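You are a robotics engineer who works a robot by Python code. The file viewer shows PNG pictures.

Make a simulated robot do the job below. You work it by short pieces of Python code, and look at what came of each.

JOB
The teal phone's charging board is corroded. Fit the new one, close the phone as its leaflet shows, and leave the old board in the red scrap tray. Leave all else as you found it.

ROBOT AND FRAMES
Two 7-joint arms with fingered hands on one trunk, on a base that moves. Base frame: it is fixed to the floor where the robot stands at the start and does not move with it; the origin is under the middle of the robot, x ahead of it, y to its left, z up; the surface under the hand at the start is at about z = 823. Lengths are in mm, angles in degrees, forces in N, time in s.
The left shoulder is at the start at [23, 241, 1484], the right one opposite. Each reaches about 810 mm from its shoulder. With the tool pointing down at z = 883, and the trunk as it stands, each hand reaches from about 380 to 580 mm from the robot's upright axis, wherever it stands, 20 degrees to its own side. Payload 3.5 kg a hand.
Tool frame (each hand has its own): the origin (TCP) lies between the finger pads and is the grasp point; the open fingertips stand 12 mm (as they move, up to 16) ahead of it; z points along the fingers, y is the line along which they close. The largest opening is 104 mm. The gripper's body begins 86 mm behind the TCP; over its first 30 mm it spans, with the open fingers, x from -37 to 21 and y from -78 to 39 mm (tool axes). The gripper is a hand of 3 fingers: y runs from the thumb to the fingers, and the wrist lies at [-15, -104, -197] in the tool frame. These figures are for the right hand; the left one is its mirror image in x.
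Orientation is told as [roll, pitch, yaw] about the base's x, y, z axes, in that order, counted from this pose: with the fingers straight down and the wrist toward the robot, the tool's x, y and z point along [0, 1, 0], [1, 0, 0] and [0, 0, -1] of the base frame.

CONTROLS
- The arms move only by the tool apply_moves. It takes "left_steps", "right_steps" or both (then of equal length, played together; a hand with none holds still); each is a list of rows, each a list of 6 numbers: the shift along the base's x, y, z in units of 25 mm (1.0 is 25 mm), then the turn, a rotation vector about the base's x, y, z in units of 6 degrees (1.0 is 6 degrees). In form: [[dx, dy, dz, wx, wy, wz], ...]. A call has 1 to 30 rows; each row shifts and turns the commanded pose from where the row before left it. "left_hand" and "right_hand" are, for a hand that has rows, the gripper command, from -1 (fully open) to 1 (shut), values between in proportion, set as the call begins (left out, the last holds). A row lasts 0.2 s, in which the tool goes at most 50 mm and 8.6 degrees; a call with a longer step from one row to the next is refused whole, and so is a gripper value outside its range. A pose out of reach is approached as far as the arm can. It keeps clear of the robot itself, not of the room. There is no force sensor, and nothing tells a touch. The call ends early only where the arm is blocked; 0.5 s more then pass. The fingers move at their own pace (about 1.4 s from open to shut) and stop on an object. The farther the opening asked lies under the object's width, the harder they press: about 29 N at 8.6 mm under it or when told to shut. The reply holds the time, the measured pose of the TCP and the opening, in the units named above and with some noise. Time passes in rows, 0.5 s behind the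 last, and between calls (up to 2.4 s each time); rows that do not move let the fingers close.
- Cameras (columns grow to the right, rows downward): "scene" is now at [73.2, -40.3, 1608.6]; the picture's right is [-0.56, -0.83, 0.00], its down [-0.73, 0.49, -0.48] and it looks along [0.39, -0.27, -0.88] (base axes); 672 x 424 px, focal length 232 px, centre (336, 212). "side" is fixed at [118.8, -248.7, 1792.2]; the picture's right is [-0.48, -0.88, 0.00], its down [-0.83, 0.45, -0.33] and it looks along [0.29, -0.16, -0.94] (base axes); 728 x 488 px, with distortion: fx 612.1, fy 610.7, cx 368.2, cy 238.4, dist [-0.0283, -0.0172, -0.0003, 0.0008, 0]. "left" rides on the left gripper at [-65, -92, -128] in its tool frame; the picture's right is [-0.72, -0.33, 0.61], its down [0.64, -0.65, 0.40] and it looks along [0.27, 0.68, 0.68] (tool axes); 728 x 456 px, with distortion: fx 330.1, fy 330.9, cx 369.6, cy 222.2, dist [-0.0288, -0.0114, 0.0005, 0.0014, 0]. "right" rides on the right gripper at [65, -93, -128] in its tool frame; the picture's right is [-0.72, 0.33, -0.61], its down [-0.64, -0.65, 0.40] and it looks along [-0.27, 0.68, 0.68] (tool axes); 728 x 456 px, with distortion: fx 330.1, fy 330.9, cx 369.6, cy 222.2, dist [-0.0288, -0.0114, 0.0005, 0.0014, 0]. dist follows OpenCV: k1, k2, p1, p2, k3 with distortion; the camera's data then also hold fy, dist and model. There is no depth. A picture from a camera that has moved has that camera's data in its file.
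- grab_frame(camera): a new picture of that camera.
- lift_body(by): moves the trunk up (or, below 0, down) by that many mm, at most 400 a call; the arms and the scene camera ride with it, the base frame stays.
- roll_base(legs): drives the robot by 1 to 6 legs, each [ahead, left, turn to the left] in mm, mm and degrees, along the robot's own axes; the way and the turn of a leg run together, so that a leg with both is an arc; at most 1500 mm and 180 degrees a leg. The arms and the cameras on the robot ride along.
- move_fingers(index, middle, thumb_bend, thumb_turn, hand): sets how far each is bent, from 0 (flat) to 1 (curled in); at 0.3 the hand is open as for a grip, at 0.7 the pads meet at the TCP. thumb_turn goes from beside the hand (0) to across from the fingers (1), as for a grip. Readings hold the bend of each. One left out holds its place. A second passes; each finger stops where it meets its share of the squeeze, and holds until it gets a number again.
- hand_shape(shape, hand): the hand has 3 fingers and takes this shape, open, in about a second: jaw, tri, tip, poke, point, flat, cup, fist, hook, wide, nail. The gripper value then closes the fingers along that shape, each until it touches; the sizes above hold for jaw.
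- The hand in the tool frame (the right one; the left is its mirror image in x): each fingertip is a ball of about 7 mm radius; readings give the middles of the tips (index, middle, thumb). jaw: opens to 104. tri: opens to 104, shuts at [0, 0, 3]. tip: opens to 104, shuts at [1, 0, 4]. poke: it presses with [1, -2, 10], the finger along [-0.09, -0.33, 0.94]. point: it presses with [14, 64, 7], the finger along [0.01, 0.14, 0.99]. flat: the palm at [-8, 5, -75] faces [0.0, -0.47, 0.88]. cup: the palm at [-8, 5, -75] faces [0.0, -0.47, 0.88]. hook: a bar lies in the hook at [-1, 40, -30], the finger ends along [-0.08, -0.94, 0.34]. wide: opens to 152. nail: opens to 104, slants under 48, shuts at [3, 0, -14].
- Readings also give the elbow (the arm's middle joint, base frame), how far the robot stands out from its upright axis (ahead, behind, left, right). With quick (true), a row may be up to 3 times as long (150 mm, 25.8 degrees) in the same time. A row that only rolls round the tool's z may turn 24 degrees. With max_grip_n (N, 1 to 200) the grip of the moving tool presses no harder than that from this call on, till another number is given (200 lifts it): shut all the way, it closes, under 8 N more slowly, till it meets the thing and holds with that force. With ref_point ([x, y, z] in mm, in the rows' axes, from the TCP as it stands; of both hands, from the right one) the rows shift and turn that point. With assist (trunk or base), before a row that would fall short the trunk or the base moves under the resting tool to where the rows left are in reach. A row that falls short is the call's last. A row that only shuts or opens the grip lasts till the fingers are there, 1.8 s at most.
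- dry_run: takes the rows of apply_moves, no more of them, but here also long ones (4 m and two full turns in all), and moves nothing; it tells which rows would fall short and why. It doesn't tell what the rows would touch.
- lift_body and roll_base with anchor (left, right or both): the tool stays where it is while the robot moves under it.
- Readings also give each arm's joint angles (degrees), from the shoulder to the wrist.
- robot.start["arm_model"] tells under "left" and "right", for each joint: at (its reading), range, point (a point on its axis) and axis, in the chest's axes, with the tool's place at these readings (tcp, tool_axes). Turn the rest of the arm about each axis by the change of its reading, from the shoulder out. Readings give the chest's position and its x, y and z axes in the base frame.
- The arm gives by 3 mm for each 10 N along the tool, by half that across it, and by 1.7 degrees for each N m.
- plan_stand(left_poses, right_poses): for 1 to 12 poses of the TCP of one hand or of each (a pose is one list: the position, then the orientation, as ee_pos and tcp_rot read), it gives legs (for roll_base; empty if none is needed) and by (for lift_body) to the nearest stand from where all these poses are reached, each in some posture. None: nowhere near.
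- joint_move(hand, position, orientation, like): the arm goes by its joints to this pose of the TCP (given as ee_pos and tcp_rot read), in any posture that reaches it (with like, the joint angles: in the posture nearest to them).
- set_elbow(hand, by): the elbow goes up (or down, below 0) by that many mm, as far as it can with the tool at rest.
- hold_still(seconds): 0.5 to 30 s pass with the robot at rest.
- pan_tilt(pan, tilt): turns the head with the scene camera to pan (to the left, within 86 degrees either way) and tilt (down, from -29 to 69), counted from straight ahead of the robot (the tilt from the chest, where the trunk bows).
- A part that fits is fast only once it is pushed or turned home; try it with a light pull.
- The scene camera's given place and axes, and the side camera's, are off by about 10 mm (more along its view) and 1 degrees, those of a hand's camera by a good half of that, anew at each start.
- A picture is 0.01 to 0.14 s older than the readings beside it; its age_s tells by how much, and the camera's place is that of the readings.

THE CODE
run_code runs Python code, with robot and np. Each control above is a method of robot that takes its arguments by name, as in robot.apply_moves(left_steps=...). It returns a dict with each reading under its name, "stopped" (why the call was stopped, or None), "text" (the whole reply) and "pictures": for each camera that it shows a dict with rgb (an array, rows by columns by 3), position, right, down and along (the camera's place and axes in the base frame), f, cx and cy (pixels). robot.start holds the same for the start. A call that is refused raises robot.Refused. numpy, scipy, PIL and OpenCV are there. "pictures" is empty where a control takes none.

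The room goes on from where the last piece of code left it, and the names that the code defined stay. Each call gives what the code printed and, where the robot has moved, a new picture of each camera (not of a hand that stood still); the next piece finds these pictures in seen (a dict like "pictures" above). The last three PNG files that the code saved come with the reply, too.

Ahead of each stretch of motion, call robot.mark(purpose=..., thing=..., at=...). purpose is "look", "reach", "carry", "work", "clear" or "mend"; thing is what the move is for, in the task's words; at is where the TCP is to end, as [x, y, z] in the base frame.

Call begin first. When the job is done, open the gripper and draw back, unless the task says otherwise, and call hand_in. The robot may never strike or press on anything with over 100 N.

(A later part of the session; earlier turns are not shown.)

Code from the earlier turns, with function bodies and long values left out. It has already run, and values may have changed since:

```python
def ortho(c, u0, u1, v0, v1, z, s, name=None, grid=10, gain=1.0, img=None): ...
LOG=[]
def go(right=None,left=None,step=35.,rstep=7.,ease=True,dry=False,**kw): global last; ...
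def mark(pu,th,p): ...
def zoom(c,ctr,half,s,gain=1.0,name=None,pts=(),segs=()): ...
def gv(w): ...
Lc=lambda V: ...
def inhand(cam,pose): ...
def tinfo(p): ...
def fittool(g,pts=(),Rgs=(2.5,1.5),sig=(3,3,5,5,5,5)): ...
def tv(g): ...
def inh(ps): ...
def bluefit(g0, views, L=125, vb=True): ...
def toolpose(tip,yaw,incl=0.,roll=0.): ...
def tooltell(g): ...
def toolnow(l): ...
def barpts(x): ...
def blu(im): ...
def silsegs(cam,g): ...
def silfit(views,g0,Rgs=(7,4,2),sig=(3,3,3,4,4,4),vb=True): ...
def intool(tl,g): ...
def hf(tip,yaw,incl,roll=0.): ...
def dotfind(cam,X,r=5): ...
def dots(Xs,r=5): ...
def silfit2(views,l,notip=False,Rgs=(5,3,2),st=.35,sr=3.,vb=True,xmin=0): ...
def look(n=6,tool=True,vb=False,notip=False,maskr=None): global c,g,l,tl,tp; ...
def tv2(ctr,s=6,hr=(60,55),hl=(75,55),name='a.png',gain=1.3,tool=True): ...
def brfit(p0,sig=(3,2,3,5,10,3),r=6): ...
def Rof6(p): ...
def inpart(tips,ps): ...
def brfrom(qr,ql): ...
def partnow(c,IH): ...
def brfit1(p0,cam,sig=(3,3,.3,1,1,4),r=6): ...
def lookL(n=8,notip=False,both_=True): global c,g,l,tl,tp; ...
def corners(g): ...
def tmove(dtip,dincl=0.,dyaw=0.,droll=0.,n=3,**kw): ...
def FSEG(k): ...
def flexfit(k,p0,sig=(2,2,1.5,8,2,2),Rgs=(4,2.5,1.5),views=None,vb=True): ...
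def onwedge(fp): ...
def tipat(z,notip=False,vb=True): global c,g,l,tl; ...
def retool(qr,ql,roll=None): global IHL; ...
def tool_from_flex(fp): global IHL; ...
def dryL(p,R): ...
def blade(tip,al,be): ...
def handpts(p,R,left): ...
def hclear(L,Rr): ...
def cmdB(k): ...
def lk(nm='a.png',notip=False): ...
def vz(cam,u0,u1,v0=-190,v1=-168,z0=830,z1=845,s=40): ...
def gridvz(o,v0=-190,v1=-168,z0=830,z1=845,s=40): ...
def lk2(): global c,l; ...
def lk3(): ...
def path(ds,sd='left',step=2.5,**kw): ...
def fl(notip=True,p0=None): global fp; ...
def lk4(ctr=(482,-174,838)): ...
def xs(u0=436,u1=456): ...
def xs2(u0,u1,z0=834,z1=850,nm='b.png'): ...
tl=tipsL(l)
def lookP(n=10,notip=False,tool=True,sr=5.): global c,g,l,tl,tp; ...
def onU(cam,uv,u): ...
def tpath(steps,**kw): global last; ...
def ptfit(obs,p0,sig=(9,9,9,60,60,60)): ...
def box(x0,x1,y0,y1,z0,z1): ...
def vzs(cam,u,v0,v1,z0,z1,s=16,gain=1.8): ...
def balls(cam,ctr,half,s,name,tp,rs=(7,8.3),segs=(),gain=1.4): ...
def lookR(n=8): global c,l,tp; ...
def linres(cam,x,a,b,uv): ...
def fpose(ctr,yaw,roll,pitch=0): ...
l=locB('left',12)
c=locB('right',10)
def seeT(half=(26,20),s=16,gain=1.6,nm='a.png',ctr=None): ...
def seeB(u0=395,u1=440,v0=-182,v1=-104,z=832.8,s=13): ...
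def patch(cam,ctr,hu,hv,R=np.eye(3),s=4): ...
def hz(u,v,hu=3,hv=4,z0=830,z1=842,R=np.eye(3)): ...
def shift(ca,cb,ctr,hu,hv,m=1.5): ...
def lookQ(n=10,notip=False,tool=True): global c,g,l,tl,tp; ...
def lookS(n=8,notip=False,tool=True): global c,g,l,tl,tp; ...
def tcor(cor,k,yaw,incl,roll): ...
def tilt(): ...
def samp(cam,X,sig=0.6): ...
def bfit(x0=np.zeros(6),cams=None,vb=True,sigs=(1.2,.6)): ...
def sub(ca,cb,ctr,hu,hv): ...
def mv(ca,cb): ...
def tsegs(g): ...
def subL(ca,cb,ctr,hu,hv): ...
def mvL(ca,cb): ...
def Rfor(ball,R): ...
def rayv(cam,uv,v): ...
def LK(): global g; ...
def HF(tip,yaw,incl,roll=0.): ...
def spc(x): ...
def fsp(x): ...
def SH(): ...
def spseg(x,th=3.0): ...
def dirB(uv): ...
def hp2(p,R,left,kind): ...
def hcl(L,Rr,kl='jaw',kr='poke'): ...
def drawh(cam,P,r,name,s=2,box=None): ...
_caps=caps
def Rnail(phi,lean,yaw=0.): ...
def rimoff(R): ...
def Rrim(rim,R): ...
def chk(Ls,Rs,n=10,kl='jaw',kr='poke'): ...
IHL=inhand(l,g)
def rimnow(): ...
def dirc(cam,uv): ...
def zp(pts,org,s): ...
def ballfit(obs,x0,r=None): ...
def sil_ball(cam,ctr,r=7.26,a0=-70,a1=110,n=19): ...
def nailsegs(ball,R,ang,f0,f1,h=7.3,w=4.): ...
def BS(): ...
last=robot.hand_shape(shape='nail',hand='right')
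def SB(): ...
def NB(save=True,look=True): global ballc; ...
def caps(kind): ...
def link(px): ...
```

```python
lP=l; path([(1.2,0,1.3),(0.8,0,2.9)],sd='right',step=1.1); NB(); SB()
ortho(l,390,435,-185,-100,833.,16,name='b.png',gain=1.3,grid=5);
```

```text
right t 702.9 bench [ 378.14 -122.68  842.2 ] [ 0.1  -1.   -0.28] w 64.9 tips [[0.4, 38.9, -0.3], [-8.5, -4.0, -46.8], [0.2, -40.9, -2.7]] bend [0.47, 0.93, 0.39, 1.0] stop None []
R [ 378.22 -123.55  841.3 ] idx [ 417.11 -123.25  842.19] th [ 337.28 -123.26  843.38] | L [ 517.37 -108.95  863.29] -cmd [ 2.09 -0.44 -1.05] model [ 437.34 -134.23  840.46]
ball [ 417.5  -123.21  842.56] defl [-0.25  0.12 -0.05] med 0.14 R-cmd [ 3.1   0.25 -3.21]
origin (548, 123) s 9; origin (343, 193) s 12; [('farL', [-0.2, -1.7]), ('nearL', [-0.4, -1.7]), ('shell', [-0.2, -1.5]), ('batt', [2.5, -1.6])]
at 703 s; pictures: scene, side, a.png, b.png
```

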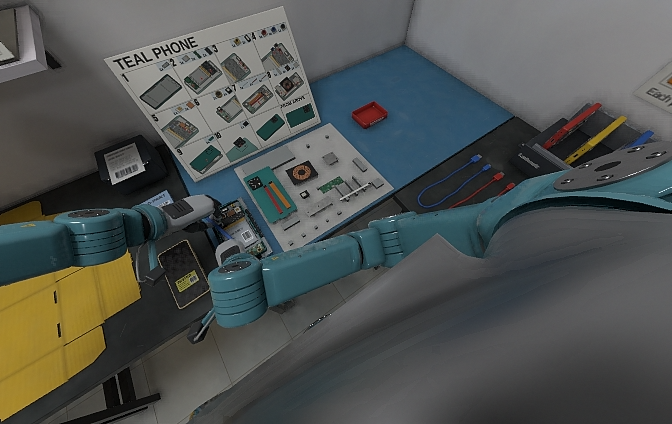

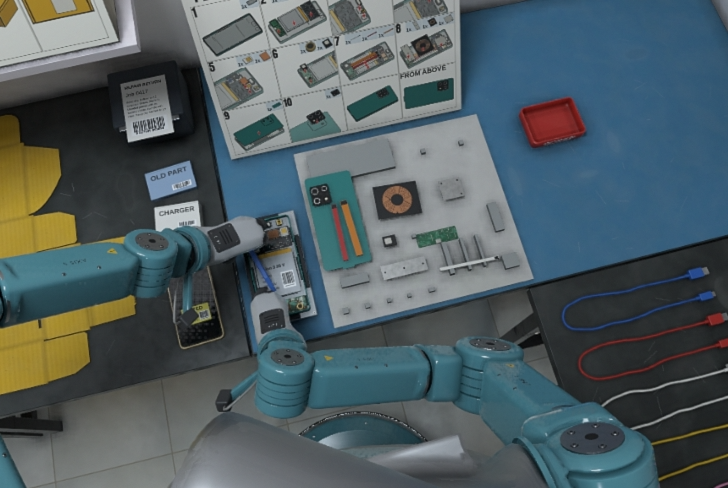

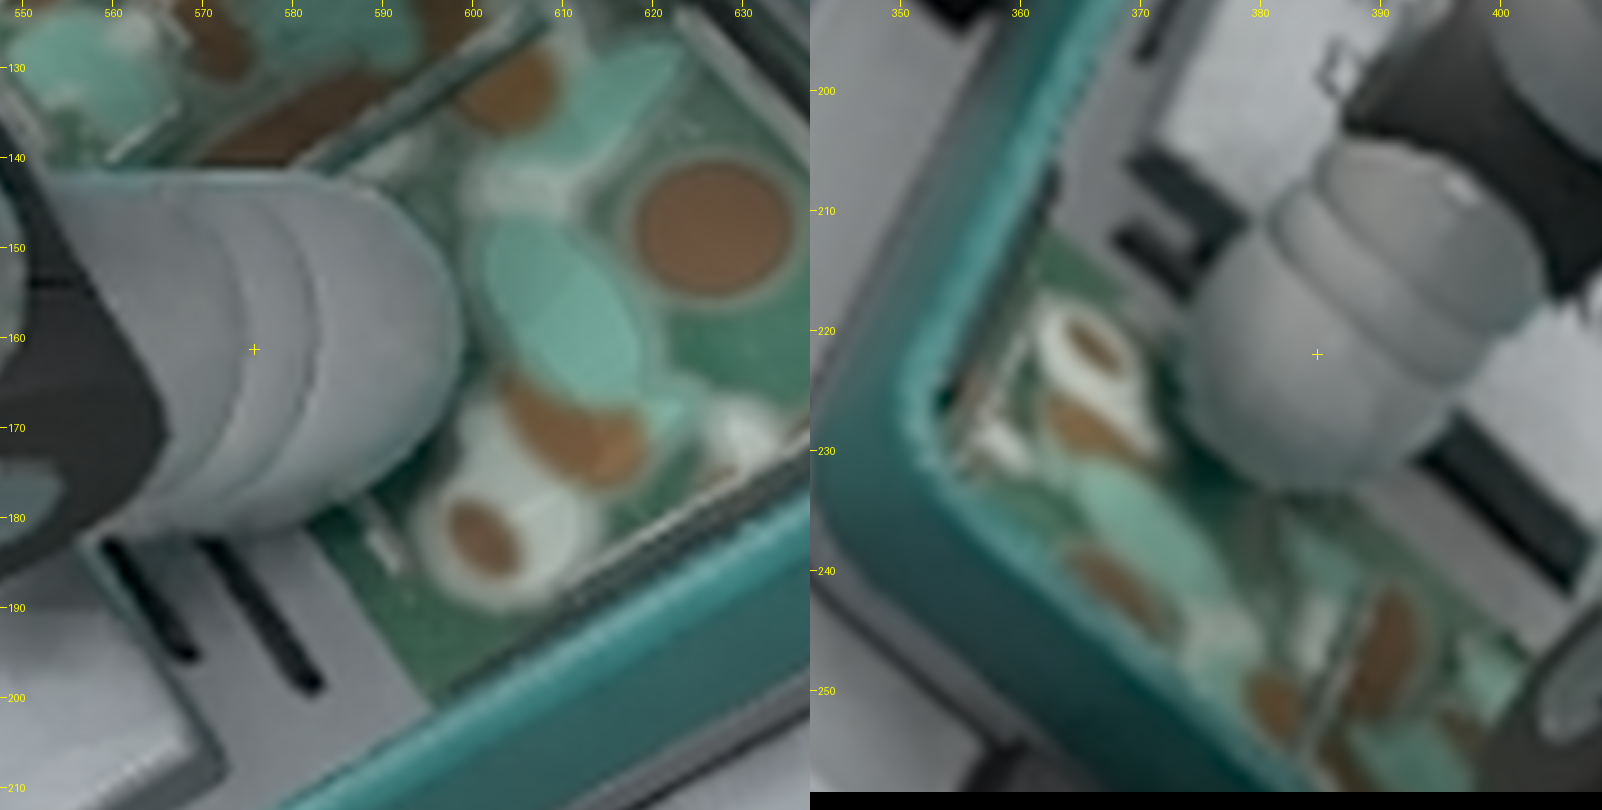

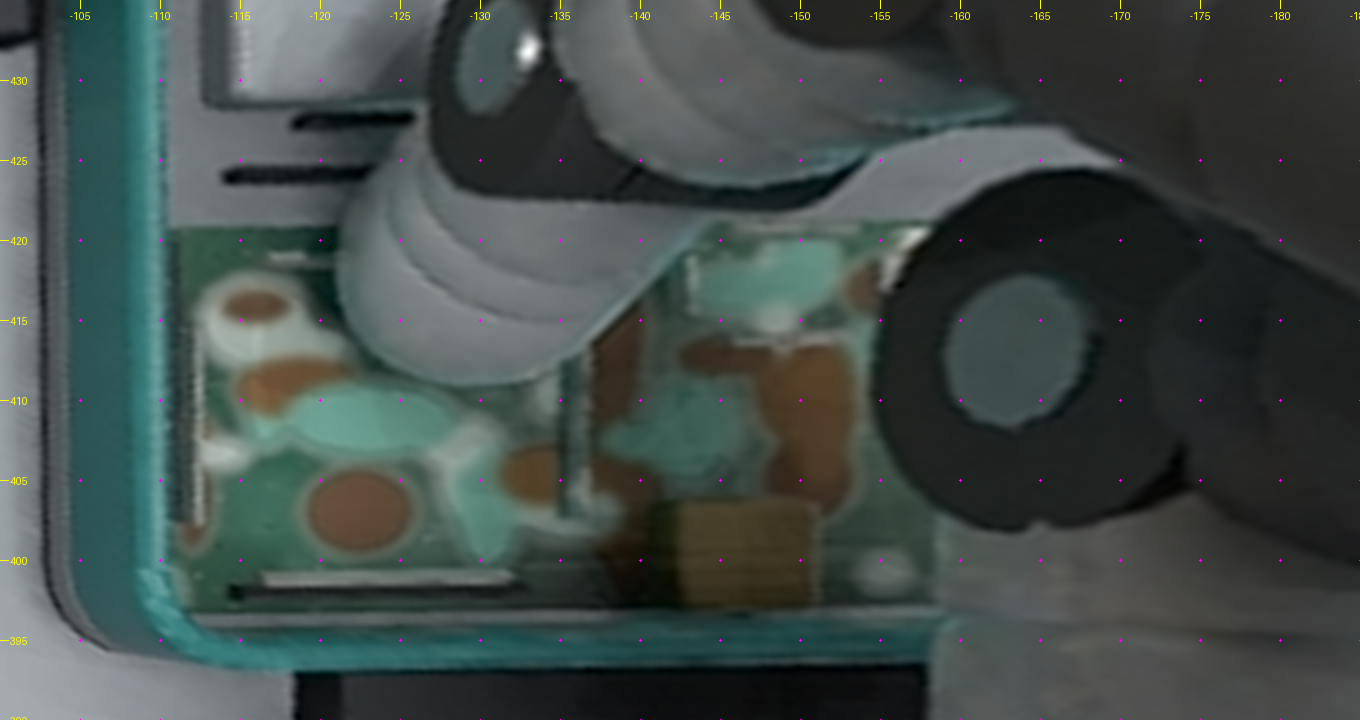

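```python
_caps3=caps
def caps(kind):
    if kind!='n65': return _caps3(kind)
    P=_caps('poke')[15:]
    ch=[[(0,39.5,-0.7,7.5),(1,48.5,-14,9.5),(4,54,-41,11),(12,27,-90,12)],[(-13,32,-31,11.5),(-12,27,-90,12)],[(0,-41,-3,8.5),(0,-54,-22,12),(0,-55,-60,17),(-3,-52,-110,23)]]
    for q in ch:
        q=np.array(q,float)
        for a,b in zip(q[:-1],q[1:]): P=np.r_[P,np.linspace(a,b,5)]
    return P
g=silfit2([c,l],l,st=1.5,sr=6.,Rgs=(9,6,4,3,2),sro=8.); print(inhand(l,g)[0],IHL[0])
for tip,yw in(((407,-149,843),15),((412,-147,843),15),((404,-140,843),8),((408,-155,843),20)):
    L=hf(tip,yw,1,0); print(tip,yw,L[0].round(1),hcl(L,(c['tcp'],c['Rt']),'jaw','n65'),[(L[0]+L[1]@np.array(t)).round(1).tolist() for t in last['left_fingertips']])
ortho(l,470,565,-185,-98,836,9,name='a.png',gain=1.4);
```

```text
sil n [38, 55] med 0.24 x [-2.35  0.02  0.05 10.3  -0.4  -1.39] tool tip [ 438.91 -131.97  841.53] yaw 16.8 incl 9.3 roll 5.6
[-84.58   0.57   2.34] [-86.9    2.25   3.04]
(407, -149, 843) 15 [ 490.6 -127.   853. ] (30, array([480., -93., 885.]), array([ 432., -120.,  883.])) [[487.7, -137.0, 848.6], [503.4, -132.9, 850.3], [489.1, -116.9, 848.6]]
(412, -147, 843) 15 [ 495.6 -125.   853. ] (36, array([485., -91., 885.]), array([ 432., -120.,  883.])) [[492.7, -135.0, 848.6], [508.4, -130.9, 850.3], [494.1, -114.9, 848.6]]
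(404, -140, 843) 8 [ 489.6 -128.3  853. ] (33, array([483., -93., 885.]), array([ 432., -120.,  883.])) [[485.5, -137.9, 848.6], [501.6, -135.8, 850.3], [489.4, -118.1, 848.6]]
(408, -155, 843) 20 [ 489.3 -125.8  853. ] (27, array([476., -92., 885.]), array([ 432., -120.,  883.])) [[487.3, -136.0, 848.6], [502.6, -130.6, 850.3], [487.0, -115.8, 848.6]]
at 703 s; pictures: a.png
```

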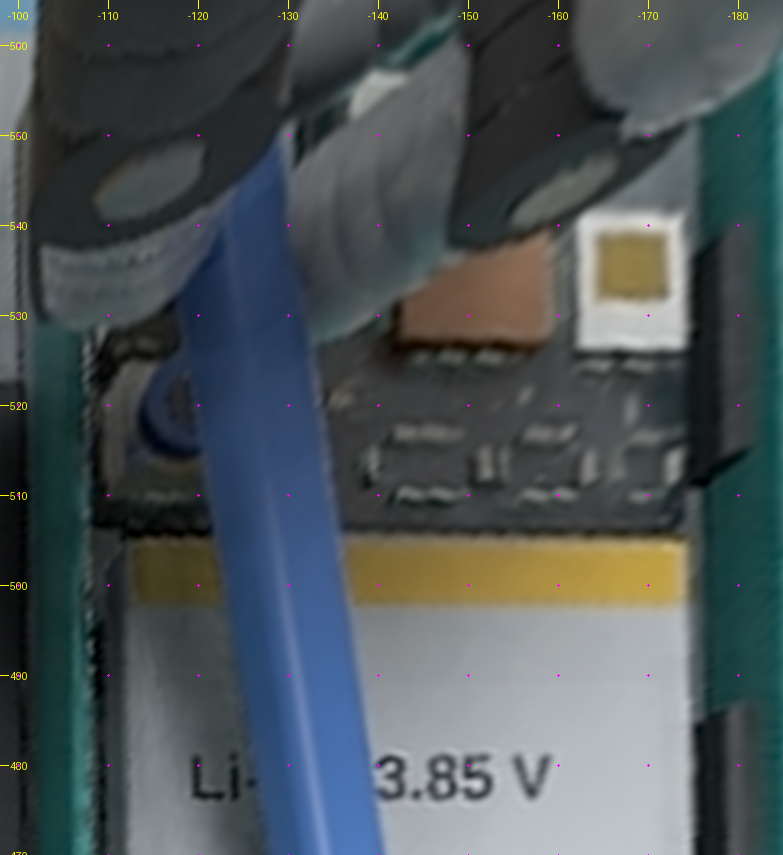

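```python
L1=hf((428,-143,847),16,6,0); L2=hf((404,-149,845.5),11,0,0)
mark('work','teal phone',L2[0])
go(left=[L1,L2],step=12,rstep=4); lookS(tool=False); print(tl.round(1))
zoom(l,(440,-140,836),(150,130),5,gain=1.3,name='a.png');
```

```text
left t 704.4 bench [ 491.3  -133.19  853.4 ] [  4.5   -9.7  -82.08] w 1.3 tips [[-5.4, 8.3, 5.5], [10.9, 7.9, 5.1], [0.5, -10.8, 2.7]] bend [0.68, 0.69, 0.68, 1.0] stop None []
R [ 373.79 -124.34  843.16] idx [ 403.55 -124.55  846.09] th [ 332.85 -124.    845.27] | L [ 490.43 -133.13  854.1 ] -cmd [ 1.38 -0.28  0.1 ] model [ 405.38 -148.95  845.  ]
[[ 486.8 -142.9  849.7]
 [ 502.8 -140.   851.2]
 [ 489.7 -122.9  849.7]]
origin (322, 116) s 5;
at 704 s; pictures: scene, right, left, side, a.png
```

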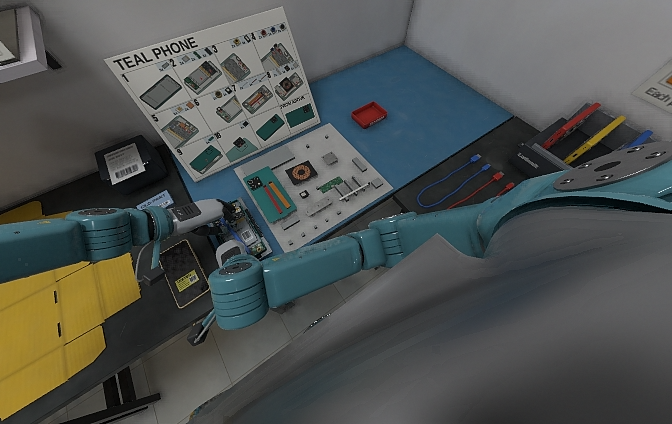

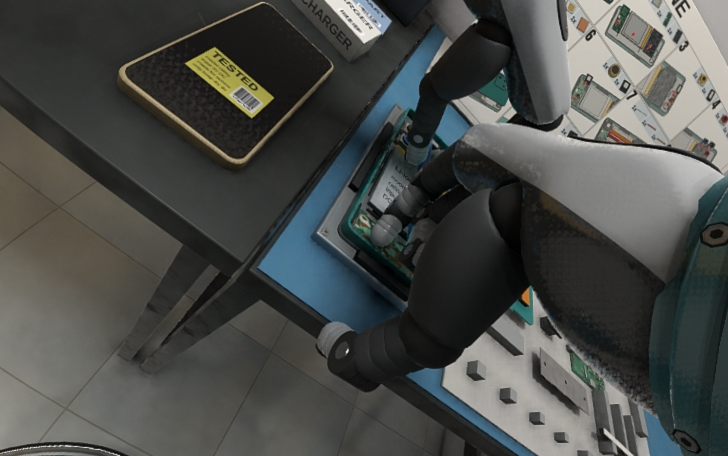

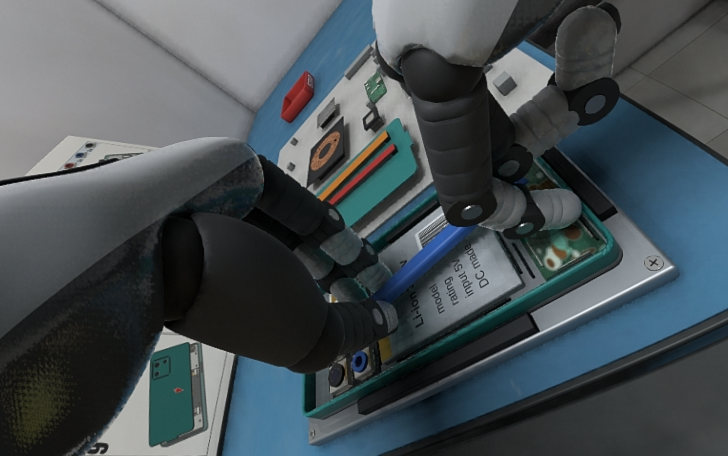

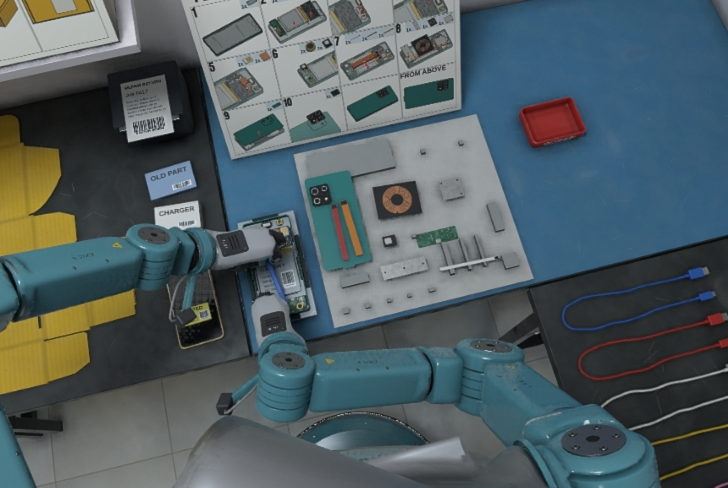

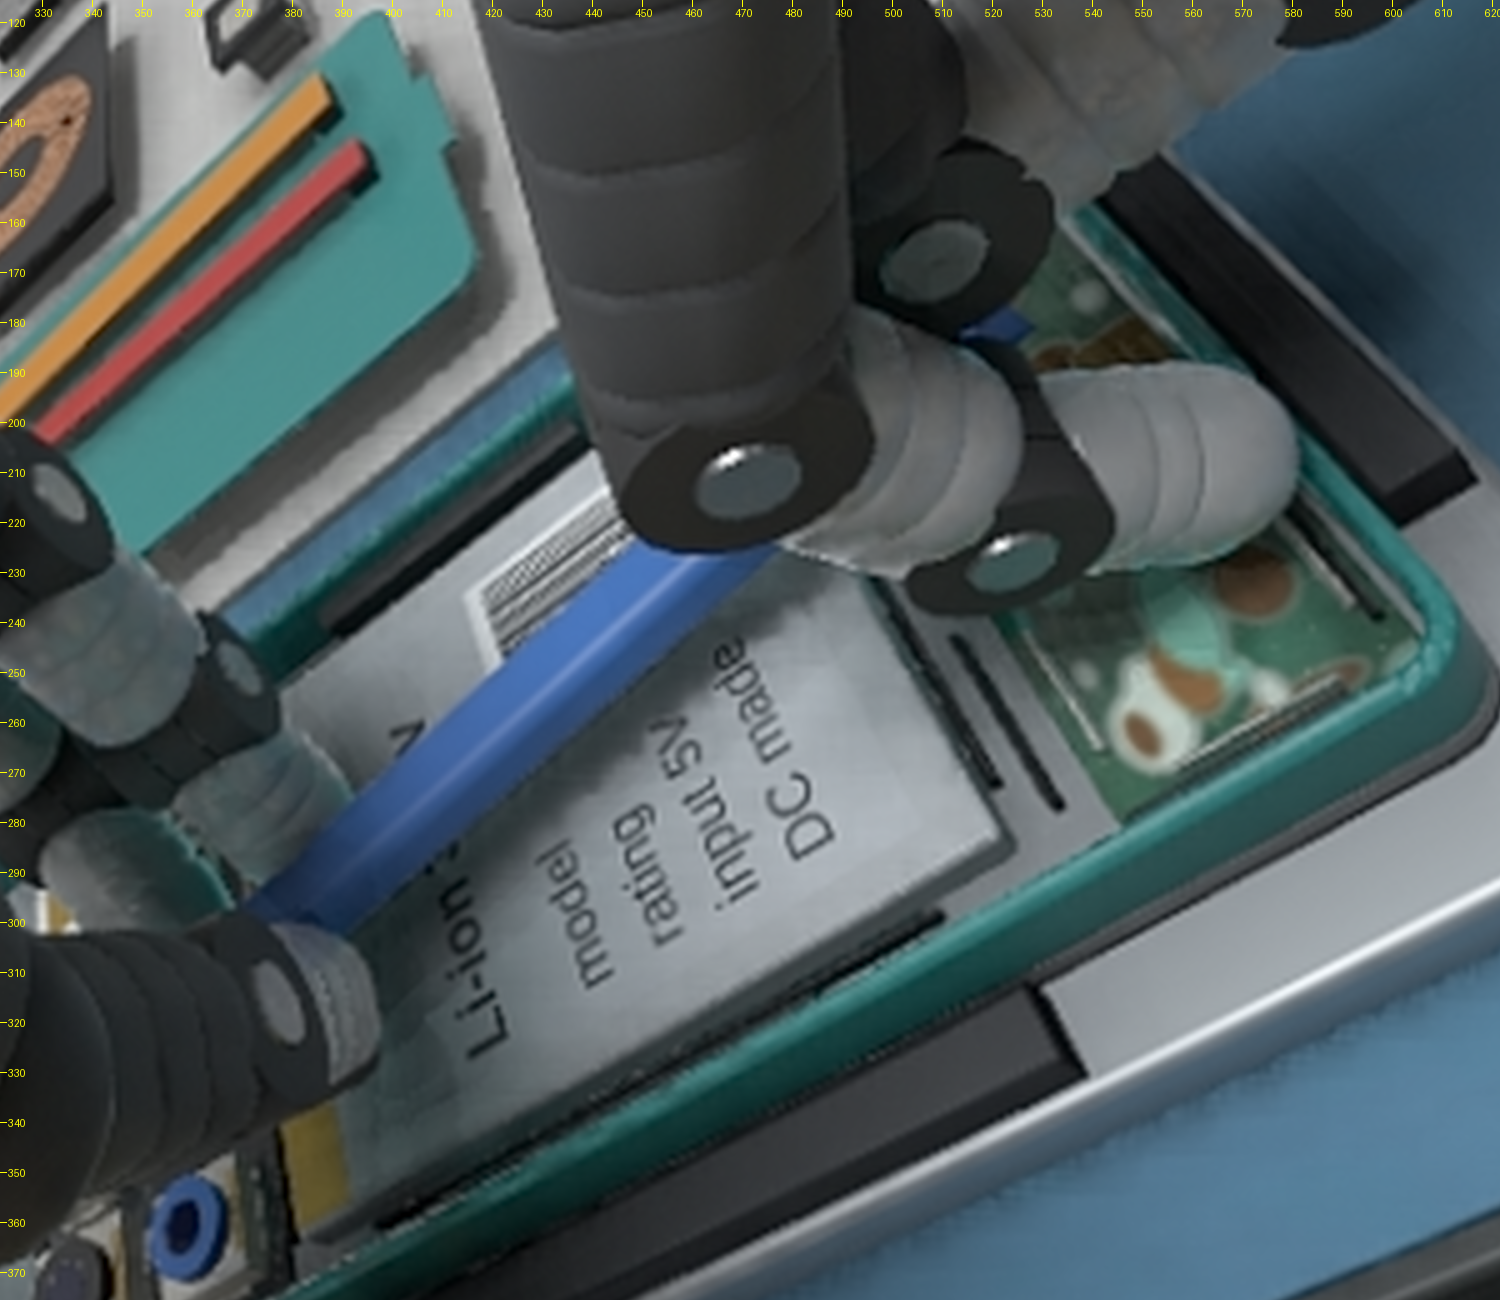

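```python
for r in LOG[-6:]: print(round(r['time_s'],1),r['right_width'],r['right_bend'],np.round(r['right_fingertips'],1).tolist())
print(LOG[-1]['text'])
ortho(l,385,440,-150,-95,833.,18,name='a.png',gain=1.3,grid=5); zoom(c,(408,-135,836),(50,50),11,gain=1.6,name='b.png');
```

```text
697.6 64.6 [0.47, 0.93, 0.39, 1.0] [[0.1, 38.7, -1.5], [-8.5, -4.0, -46.8], [0.2, -40.9, -2.7]]
698.8 64.9 [0.46, 0.93, 0.39, 1.0] [[0.0, 41.5, -1.9], [-8.5, -4.0, -46.8], [0.2, -40.9, -2.7]]
700.3 65.0 [0.44, 0.93, 0.39, 1.0] [[0.6, 43.4, -0.8], [-8.5, -4.0, -46.8], [0.2, -40.9, -2.7]]
701.7 65.2 [0.47, 0.93, 0.39, 1.0] [[0.5, 39.7, -0.4], [-8.5, -4.0, -46.8], [0.2, -40.9, -2.7]]
702.9 64.9 [0.47, 0.93, 0.39, 1.0] [[0.4, 38.9, -0.3], [-8.5, -4.0, -46.8], [0.2, -40.9, -2.7]]
704.4 63.9 [0.56, 0.93, 0.39, 1.0] [[-0.1, 29.8, -2.5], [-8.5, -4.0, -46.8], [0.2, -40.9, -2.7]]
time_s: 704.4
left_ee_pos: [440.9, -254.4, 853.4]
left_tcp_rot: [4.5, -9.7, -96.9]
left_width: 1.3
left_shape: jaw
left_bend: [0.68, 0.69, 0.68, 1.0]
left_fingertips: [[-5.4, 8.3, 5.5], [10.9, 7.9, 5.1], [0.5, -10.8, 2.7]]
left_joint angles: [102.9, 21.9, -138.3, 93.8, 23.0, 7.8, 58.4]
left_elbow: [398.2, 68.6, 1229.6]
right_ee_pos: [329.5, -215.0, 842.1]
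right_tcp_rot: [0.1, -1.0, -15.1]
right_width: 63.9
right_shape: nail
right_bend: [0.56, 0.93, 0.39, 1.0]
right_fingertips: [[-0.1, 29.8, -2.5], [-8.5, -4.0, -46.8], [0.2, -40.9, -2.7]]
right_joint angles: [31.2, 3.7, -72.3, 112.1, -12.0, -104.5, 69.5]
right_elbow: [111.5, -443.5, 950.5]
left joints allow a turn about the tool's z of: [290.0, -180.0]
trunk travel left (down, up): [-316.0, 438.0]
robot x, y, heading: [-23.4, -167.6, -14.5]
stands out: [509.0, 240.0, 410.0, 303.0]
chest position: [20.0, -179.5, 1222.0]
chest axes: [[0.9623, -0.2464, -0.115], [0.248, 0.9688, 0.0], [0.1114, -0.0285, 0.9934]]
head pan, tilt: [-34.0, 61.6]
origin (336, 194) s 11;
at 704 s; pictures: a.png, b.png
```

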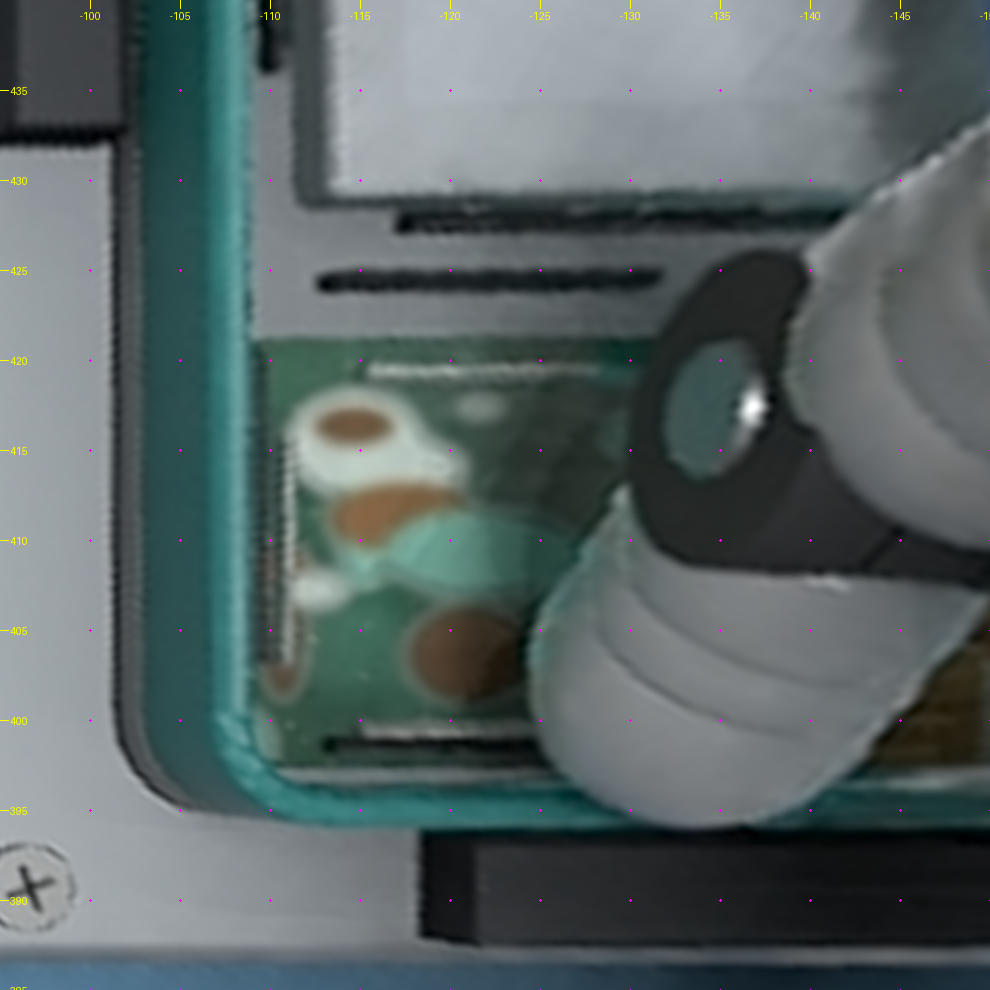

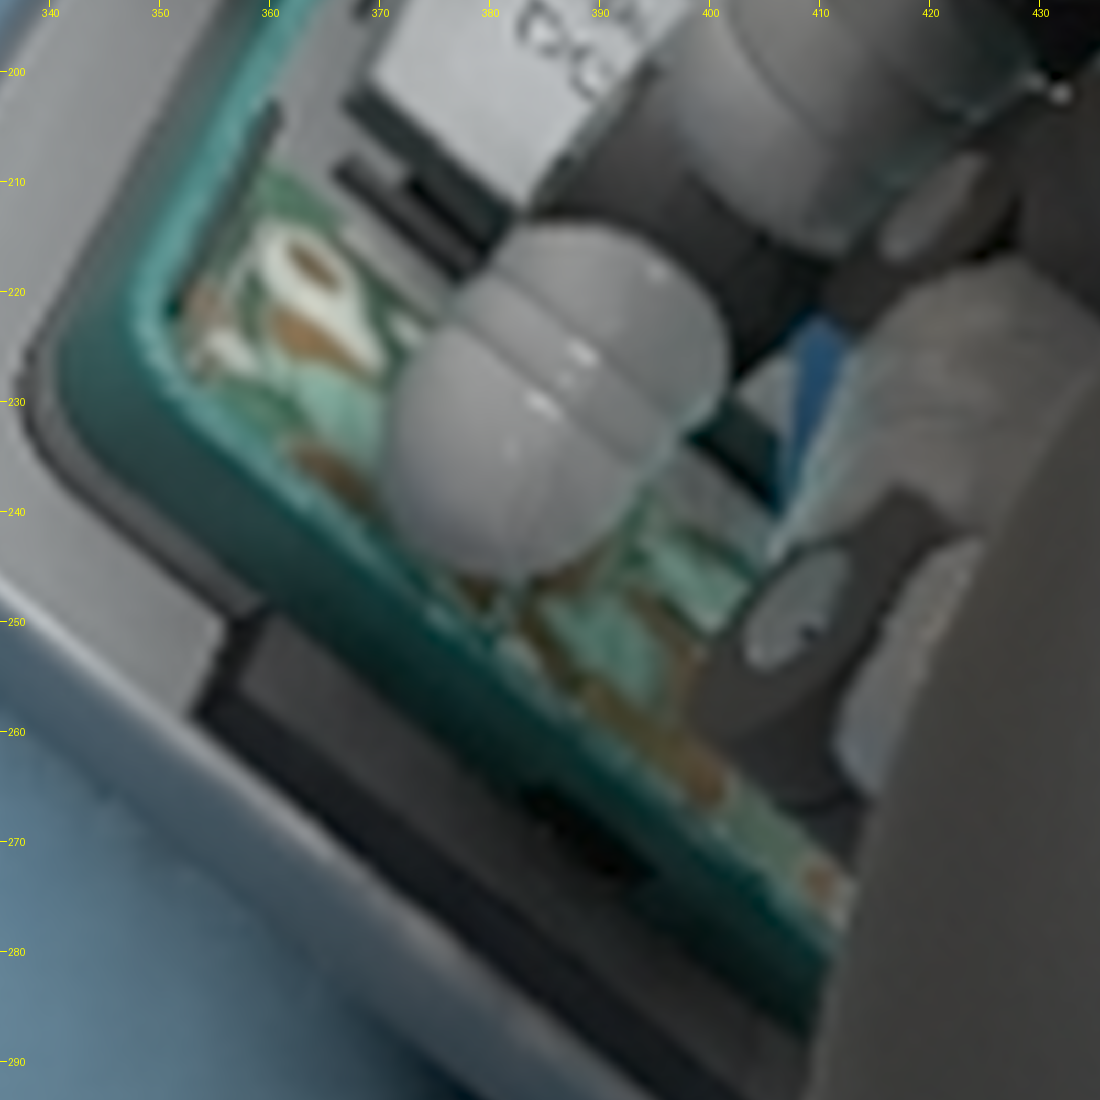

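```python
pl,Rl=cmdB('left'); pr,Rr=cmdB('right')
go(left=[(pl+[0,0,-7.3],Rl)],right=[(pr+[4.0,1.0,-0.5],Rr)],step=1.6,right_hand=gv(65)); NB(); print(tl.round(1))
```

```text
right t 706.0 bench [ 378.74 -120.25  841.8 ] [ 0.1  -1.1  -0.28] w 64.8 tips [[-0.3, 38.8, -1.2], [-8.5, -4.0, -46.8], [0.2, -40.9, -2.7]] bend [0.47, 0.93, 0.39, 1.0] stop None []
left t 706.0 bench [ 490.72 -133.35  849.2 ] [  4.5   -9.6  -81.98] w 3.8 tips [[-6.2, 7.3, 4.3], [12.4, 6.0, 4.3], [0.5, -10.8, 2.7]] bend [0.69, 0.7, 0.67, 1.0] stop None []
R [ 378.91 -120.82  843.01] idx [ 417.68 -121.3   844.87] th [ 337.97 -120.45  845.02] | L [ 490.24 -133.73  849.88] -cmd [ 1.2  -0.88  3.18] model [ 405.22 -149.69  840.79]
ball [ 418.2  -121.35  843.85] defl [-0.24 -0.67 -0.55] med 0.11 R-cmd [-0.21  1.98 -0.99]
origin (492, 197) s 9; origin (344, 197) s 12; [[ 485.6 -142.5  846.4]
 [ 503.7 -138.4  847.6]
 [ 489.5 -123.5  845.5]]
at 706 s; pictures: scene, right, left, side, a.png
```

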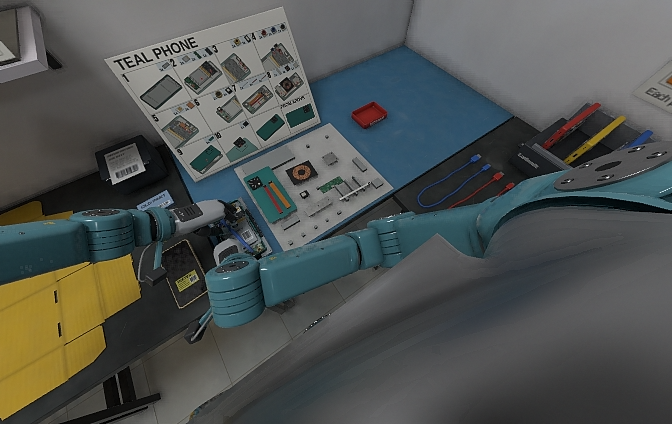

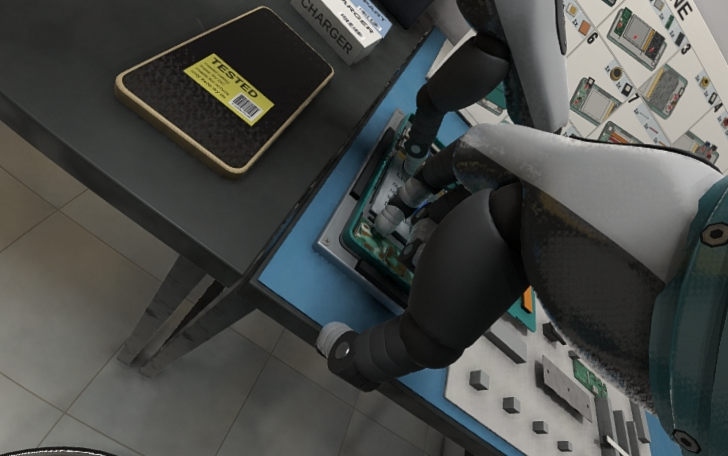

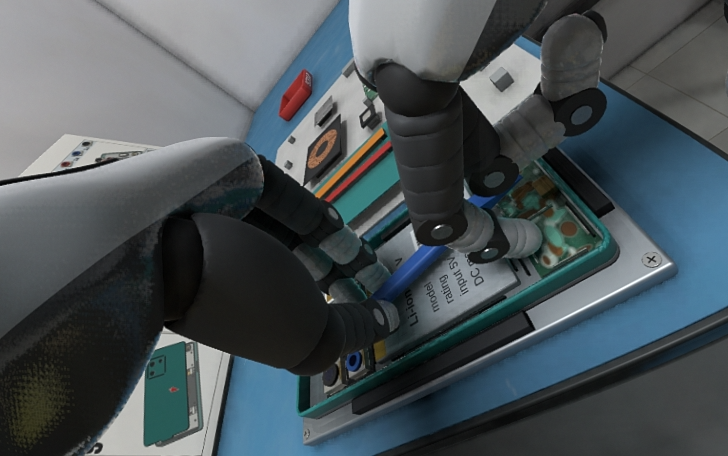

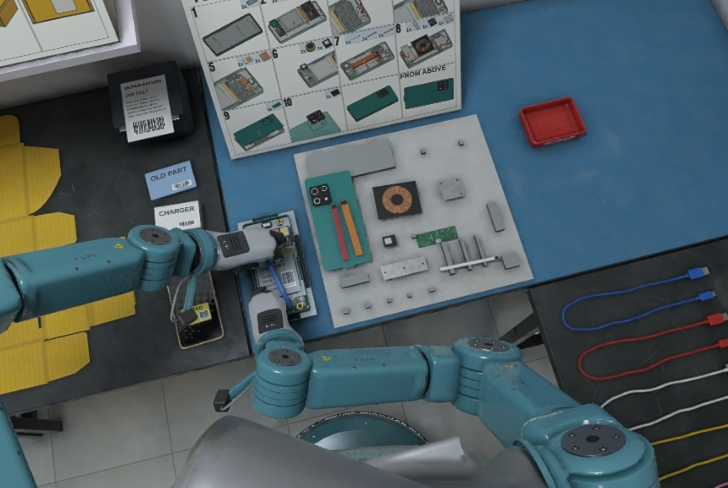

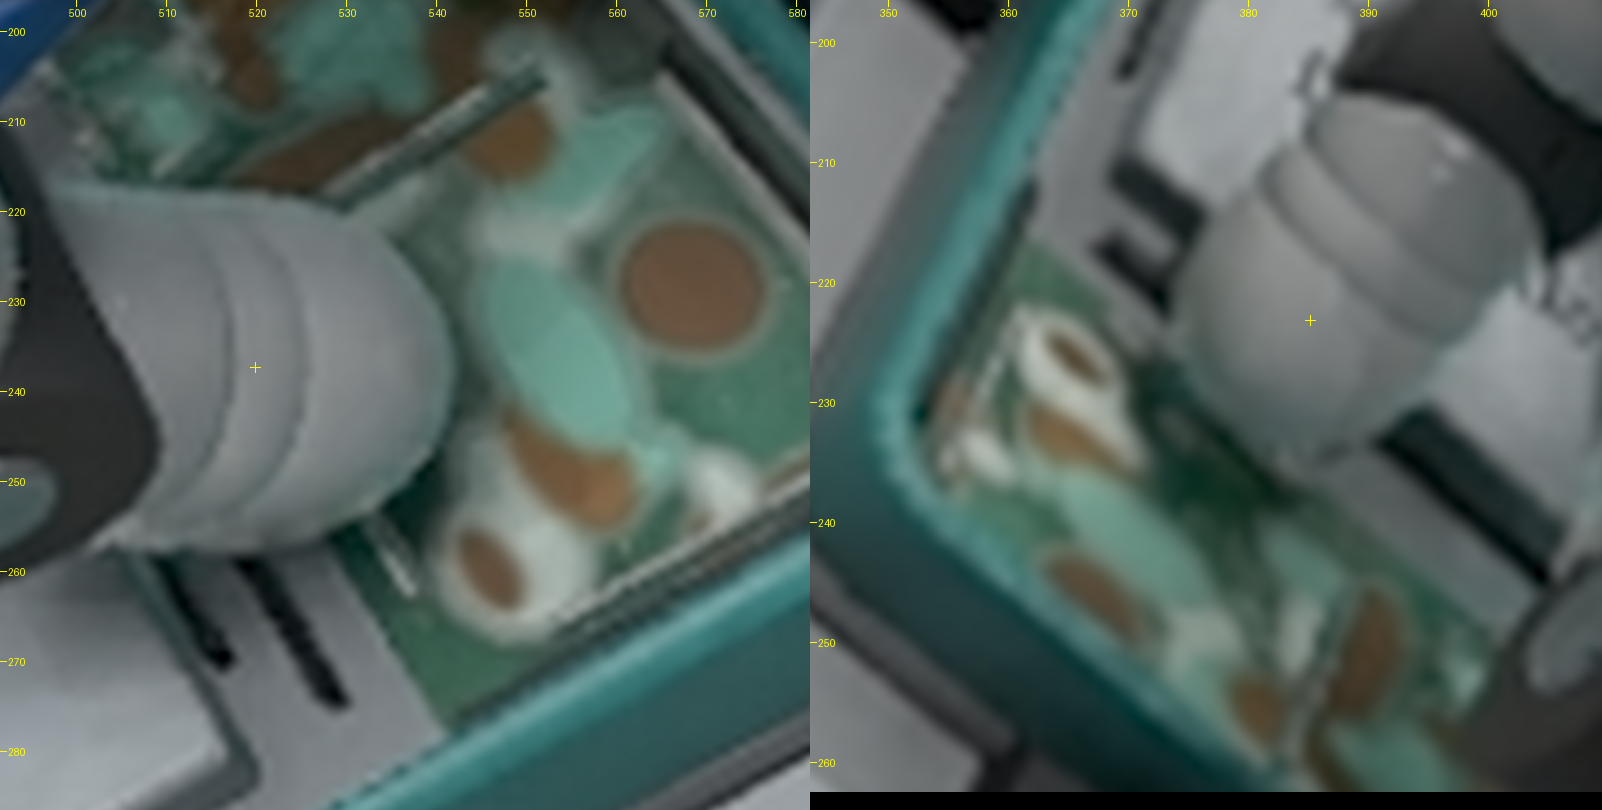

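```python
lP=l
def SB():
    print([(nm,shift(lP,l,ctr,hu,hv,3)[0].round(2).tolist()) for nm,ctr,hu,hv in(('farL',(416.5,-113,832.7),3,2.5),('nearL',(403.5,-120,832.7),3,5),('rib',(425.5,-116,833),3,3))])
path([(1.6,-0.5,0),(0.2,0,-4.4),(-0.5,0,-0.9),(-3.6,0,0)],sd='right',step=1.4,max_grip_n=22); NB(); SB()
```

```text
right t 707.8 bench [ 377.43 -120.39  838.2 ] [ 0.2  -1.1  -0.28] w 64.8 tips [[0.3, 41.0, -0.9], [-8.5, -4.0, -46.8], [0.2, -40.9, -2.7]] bend [0.46, 0.93, 0.39, 1.0] stop None []
R [ 377.78 -121.36  838.92] idx [ 418.76 -121.28  840.59] th [ 336.84 -120.95  840.86] | L [ 489.96 -134.1   849.87] -cmd [ 0.92 -1.25  3.17] model [ 404.92 -150.    840.84]
ball [ 418.75 -121.27  840.44] defl [ 1.44 -0.03  0.05] med 0.25 R-cmd [0.96 1.94 0.22]
origin (492, 198) s 9; origin (348, 193) s 12; [('farL', [0.1, 0.0]), ('nearL', [0.1, 0.0]), ('rib', [0.1, 0.1])]
at 708 s; pictures: scene, right, side, a.png
```

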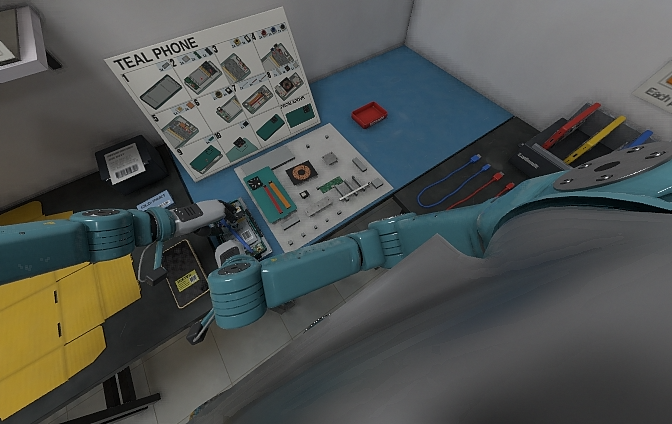

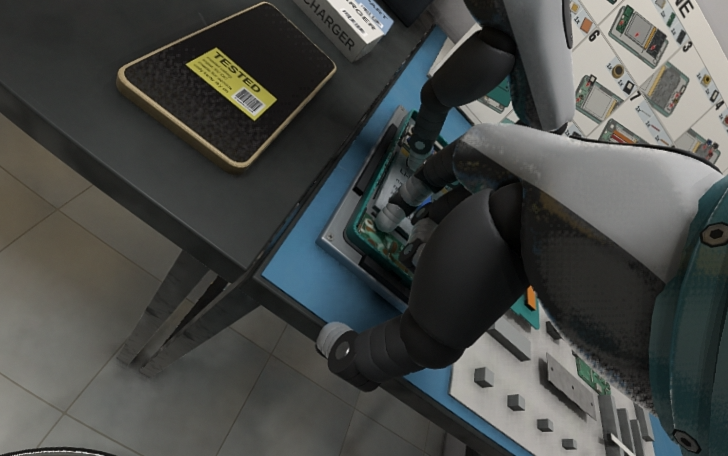

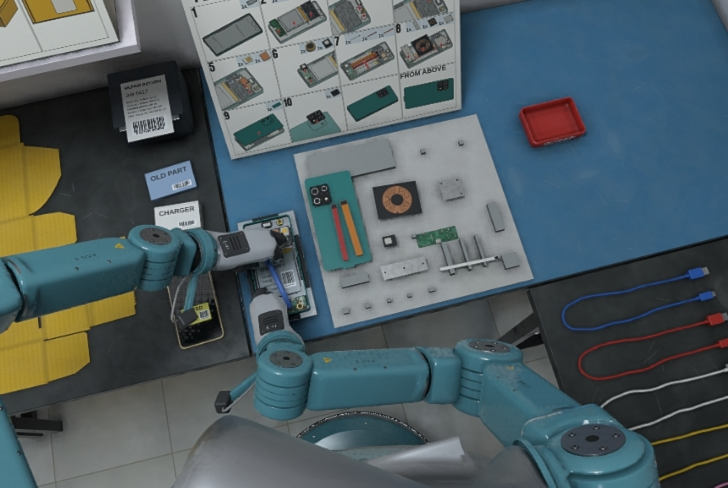

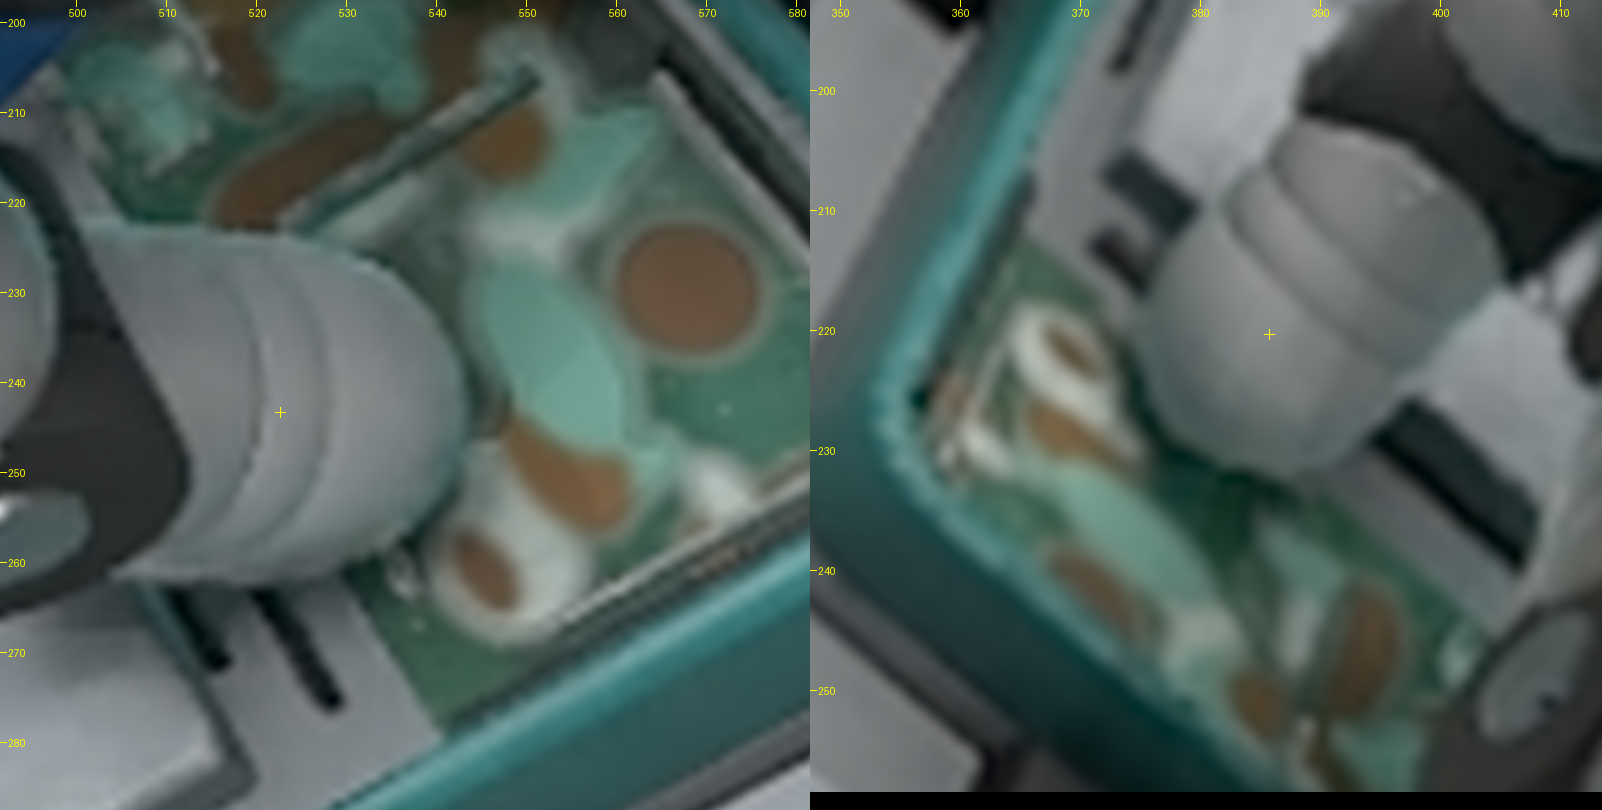

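```python
path([(-3.8,0,-0.4)],sd='right',step=1.3); NB(); SB()
```

```text
right t 708.9 bench [ 377.05 -120.9   837.1 ] [ 0.1  -1.3  -0.28] w 64.8 tips [[0.9, 41.7, -1.3], [-8.5, -4.0, -46.8], [0.2, -40.9, -2.7]] bend [0.45, 0.93, 0.39, 1.0] stop None []
R [ 376.05 -121.32  838.68] idx [ 417.72 -120.65  840.88] th [ 335.11 -120.91  840.5 ] | L [ 489.93 -134.05  849.91] -cmd [ 0.89 -1.2   3.21] model [ 404.9  -149.99  840.96]
ball [ 418.46 -121.44  840.41] defl [ 2.88 -0.22  0.16] med 0.13 R-cmd [3.03 1.98 0.38]
origin (492, 198) s 9; origin (349, 191) s 12; [('farL', [0.0, 0.0]), ('nearL', [0.0, -0.1]), ('rib', [0.0, 0.0])]
at 709 s; pictures: scene, side, a.png
```

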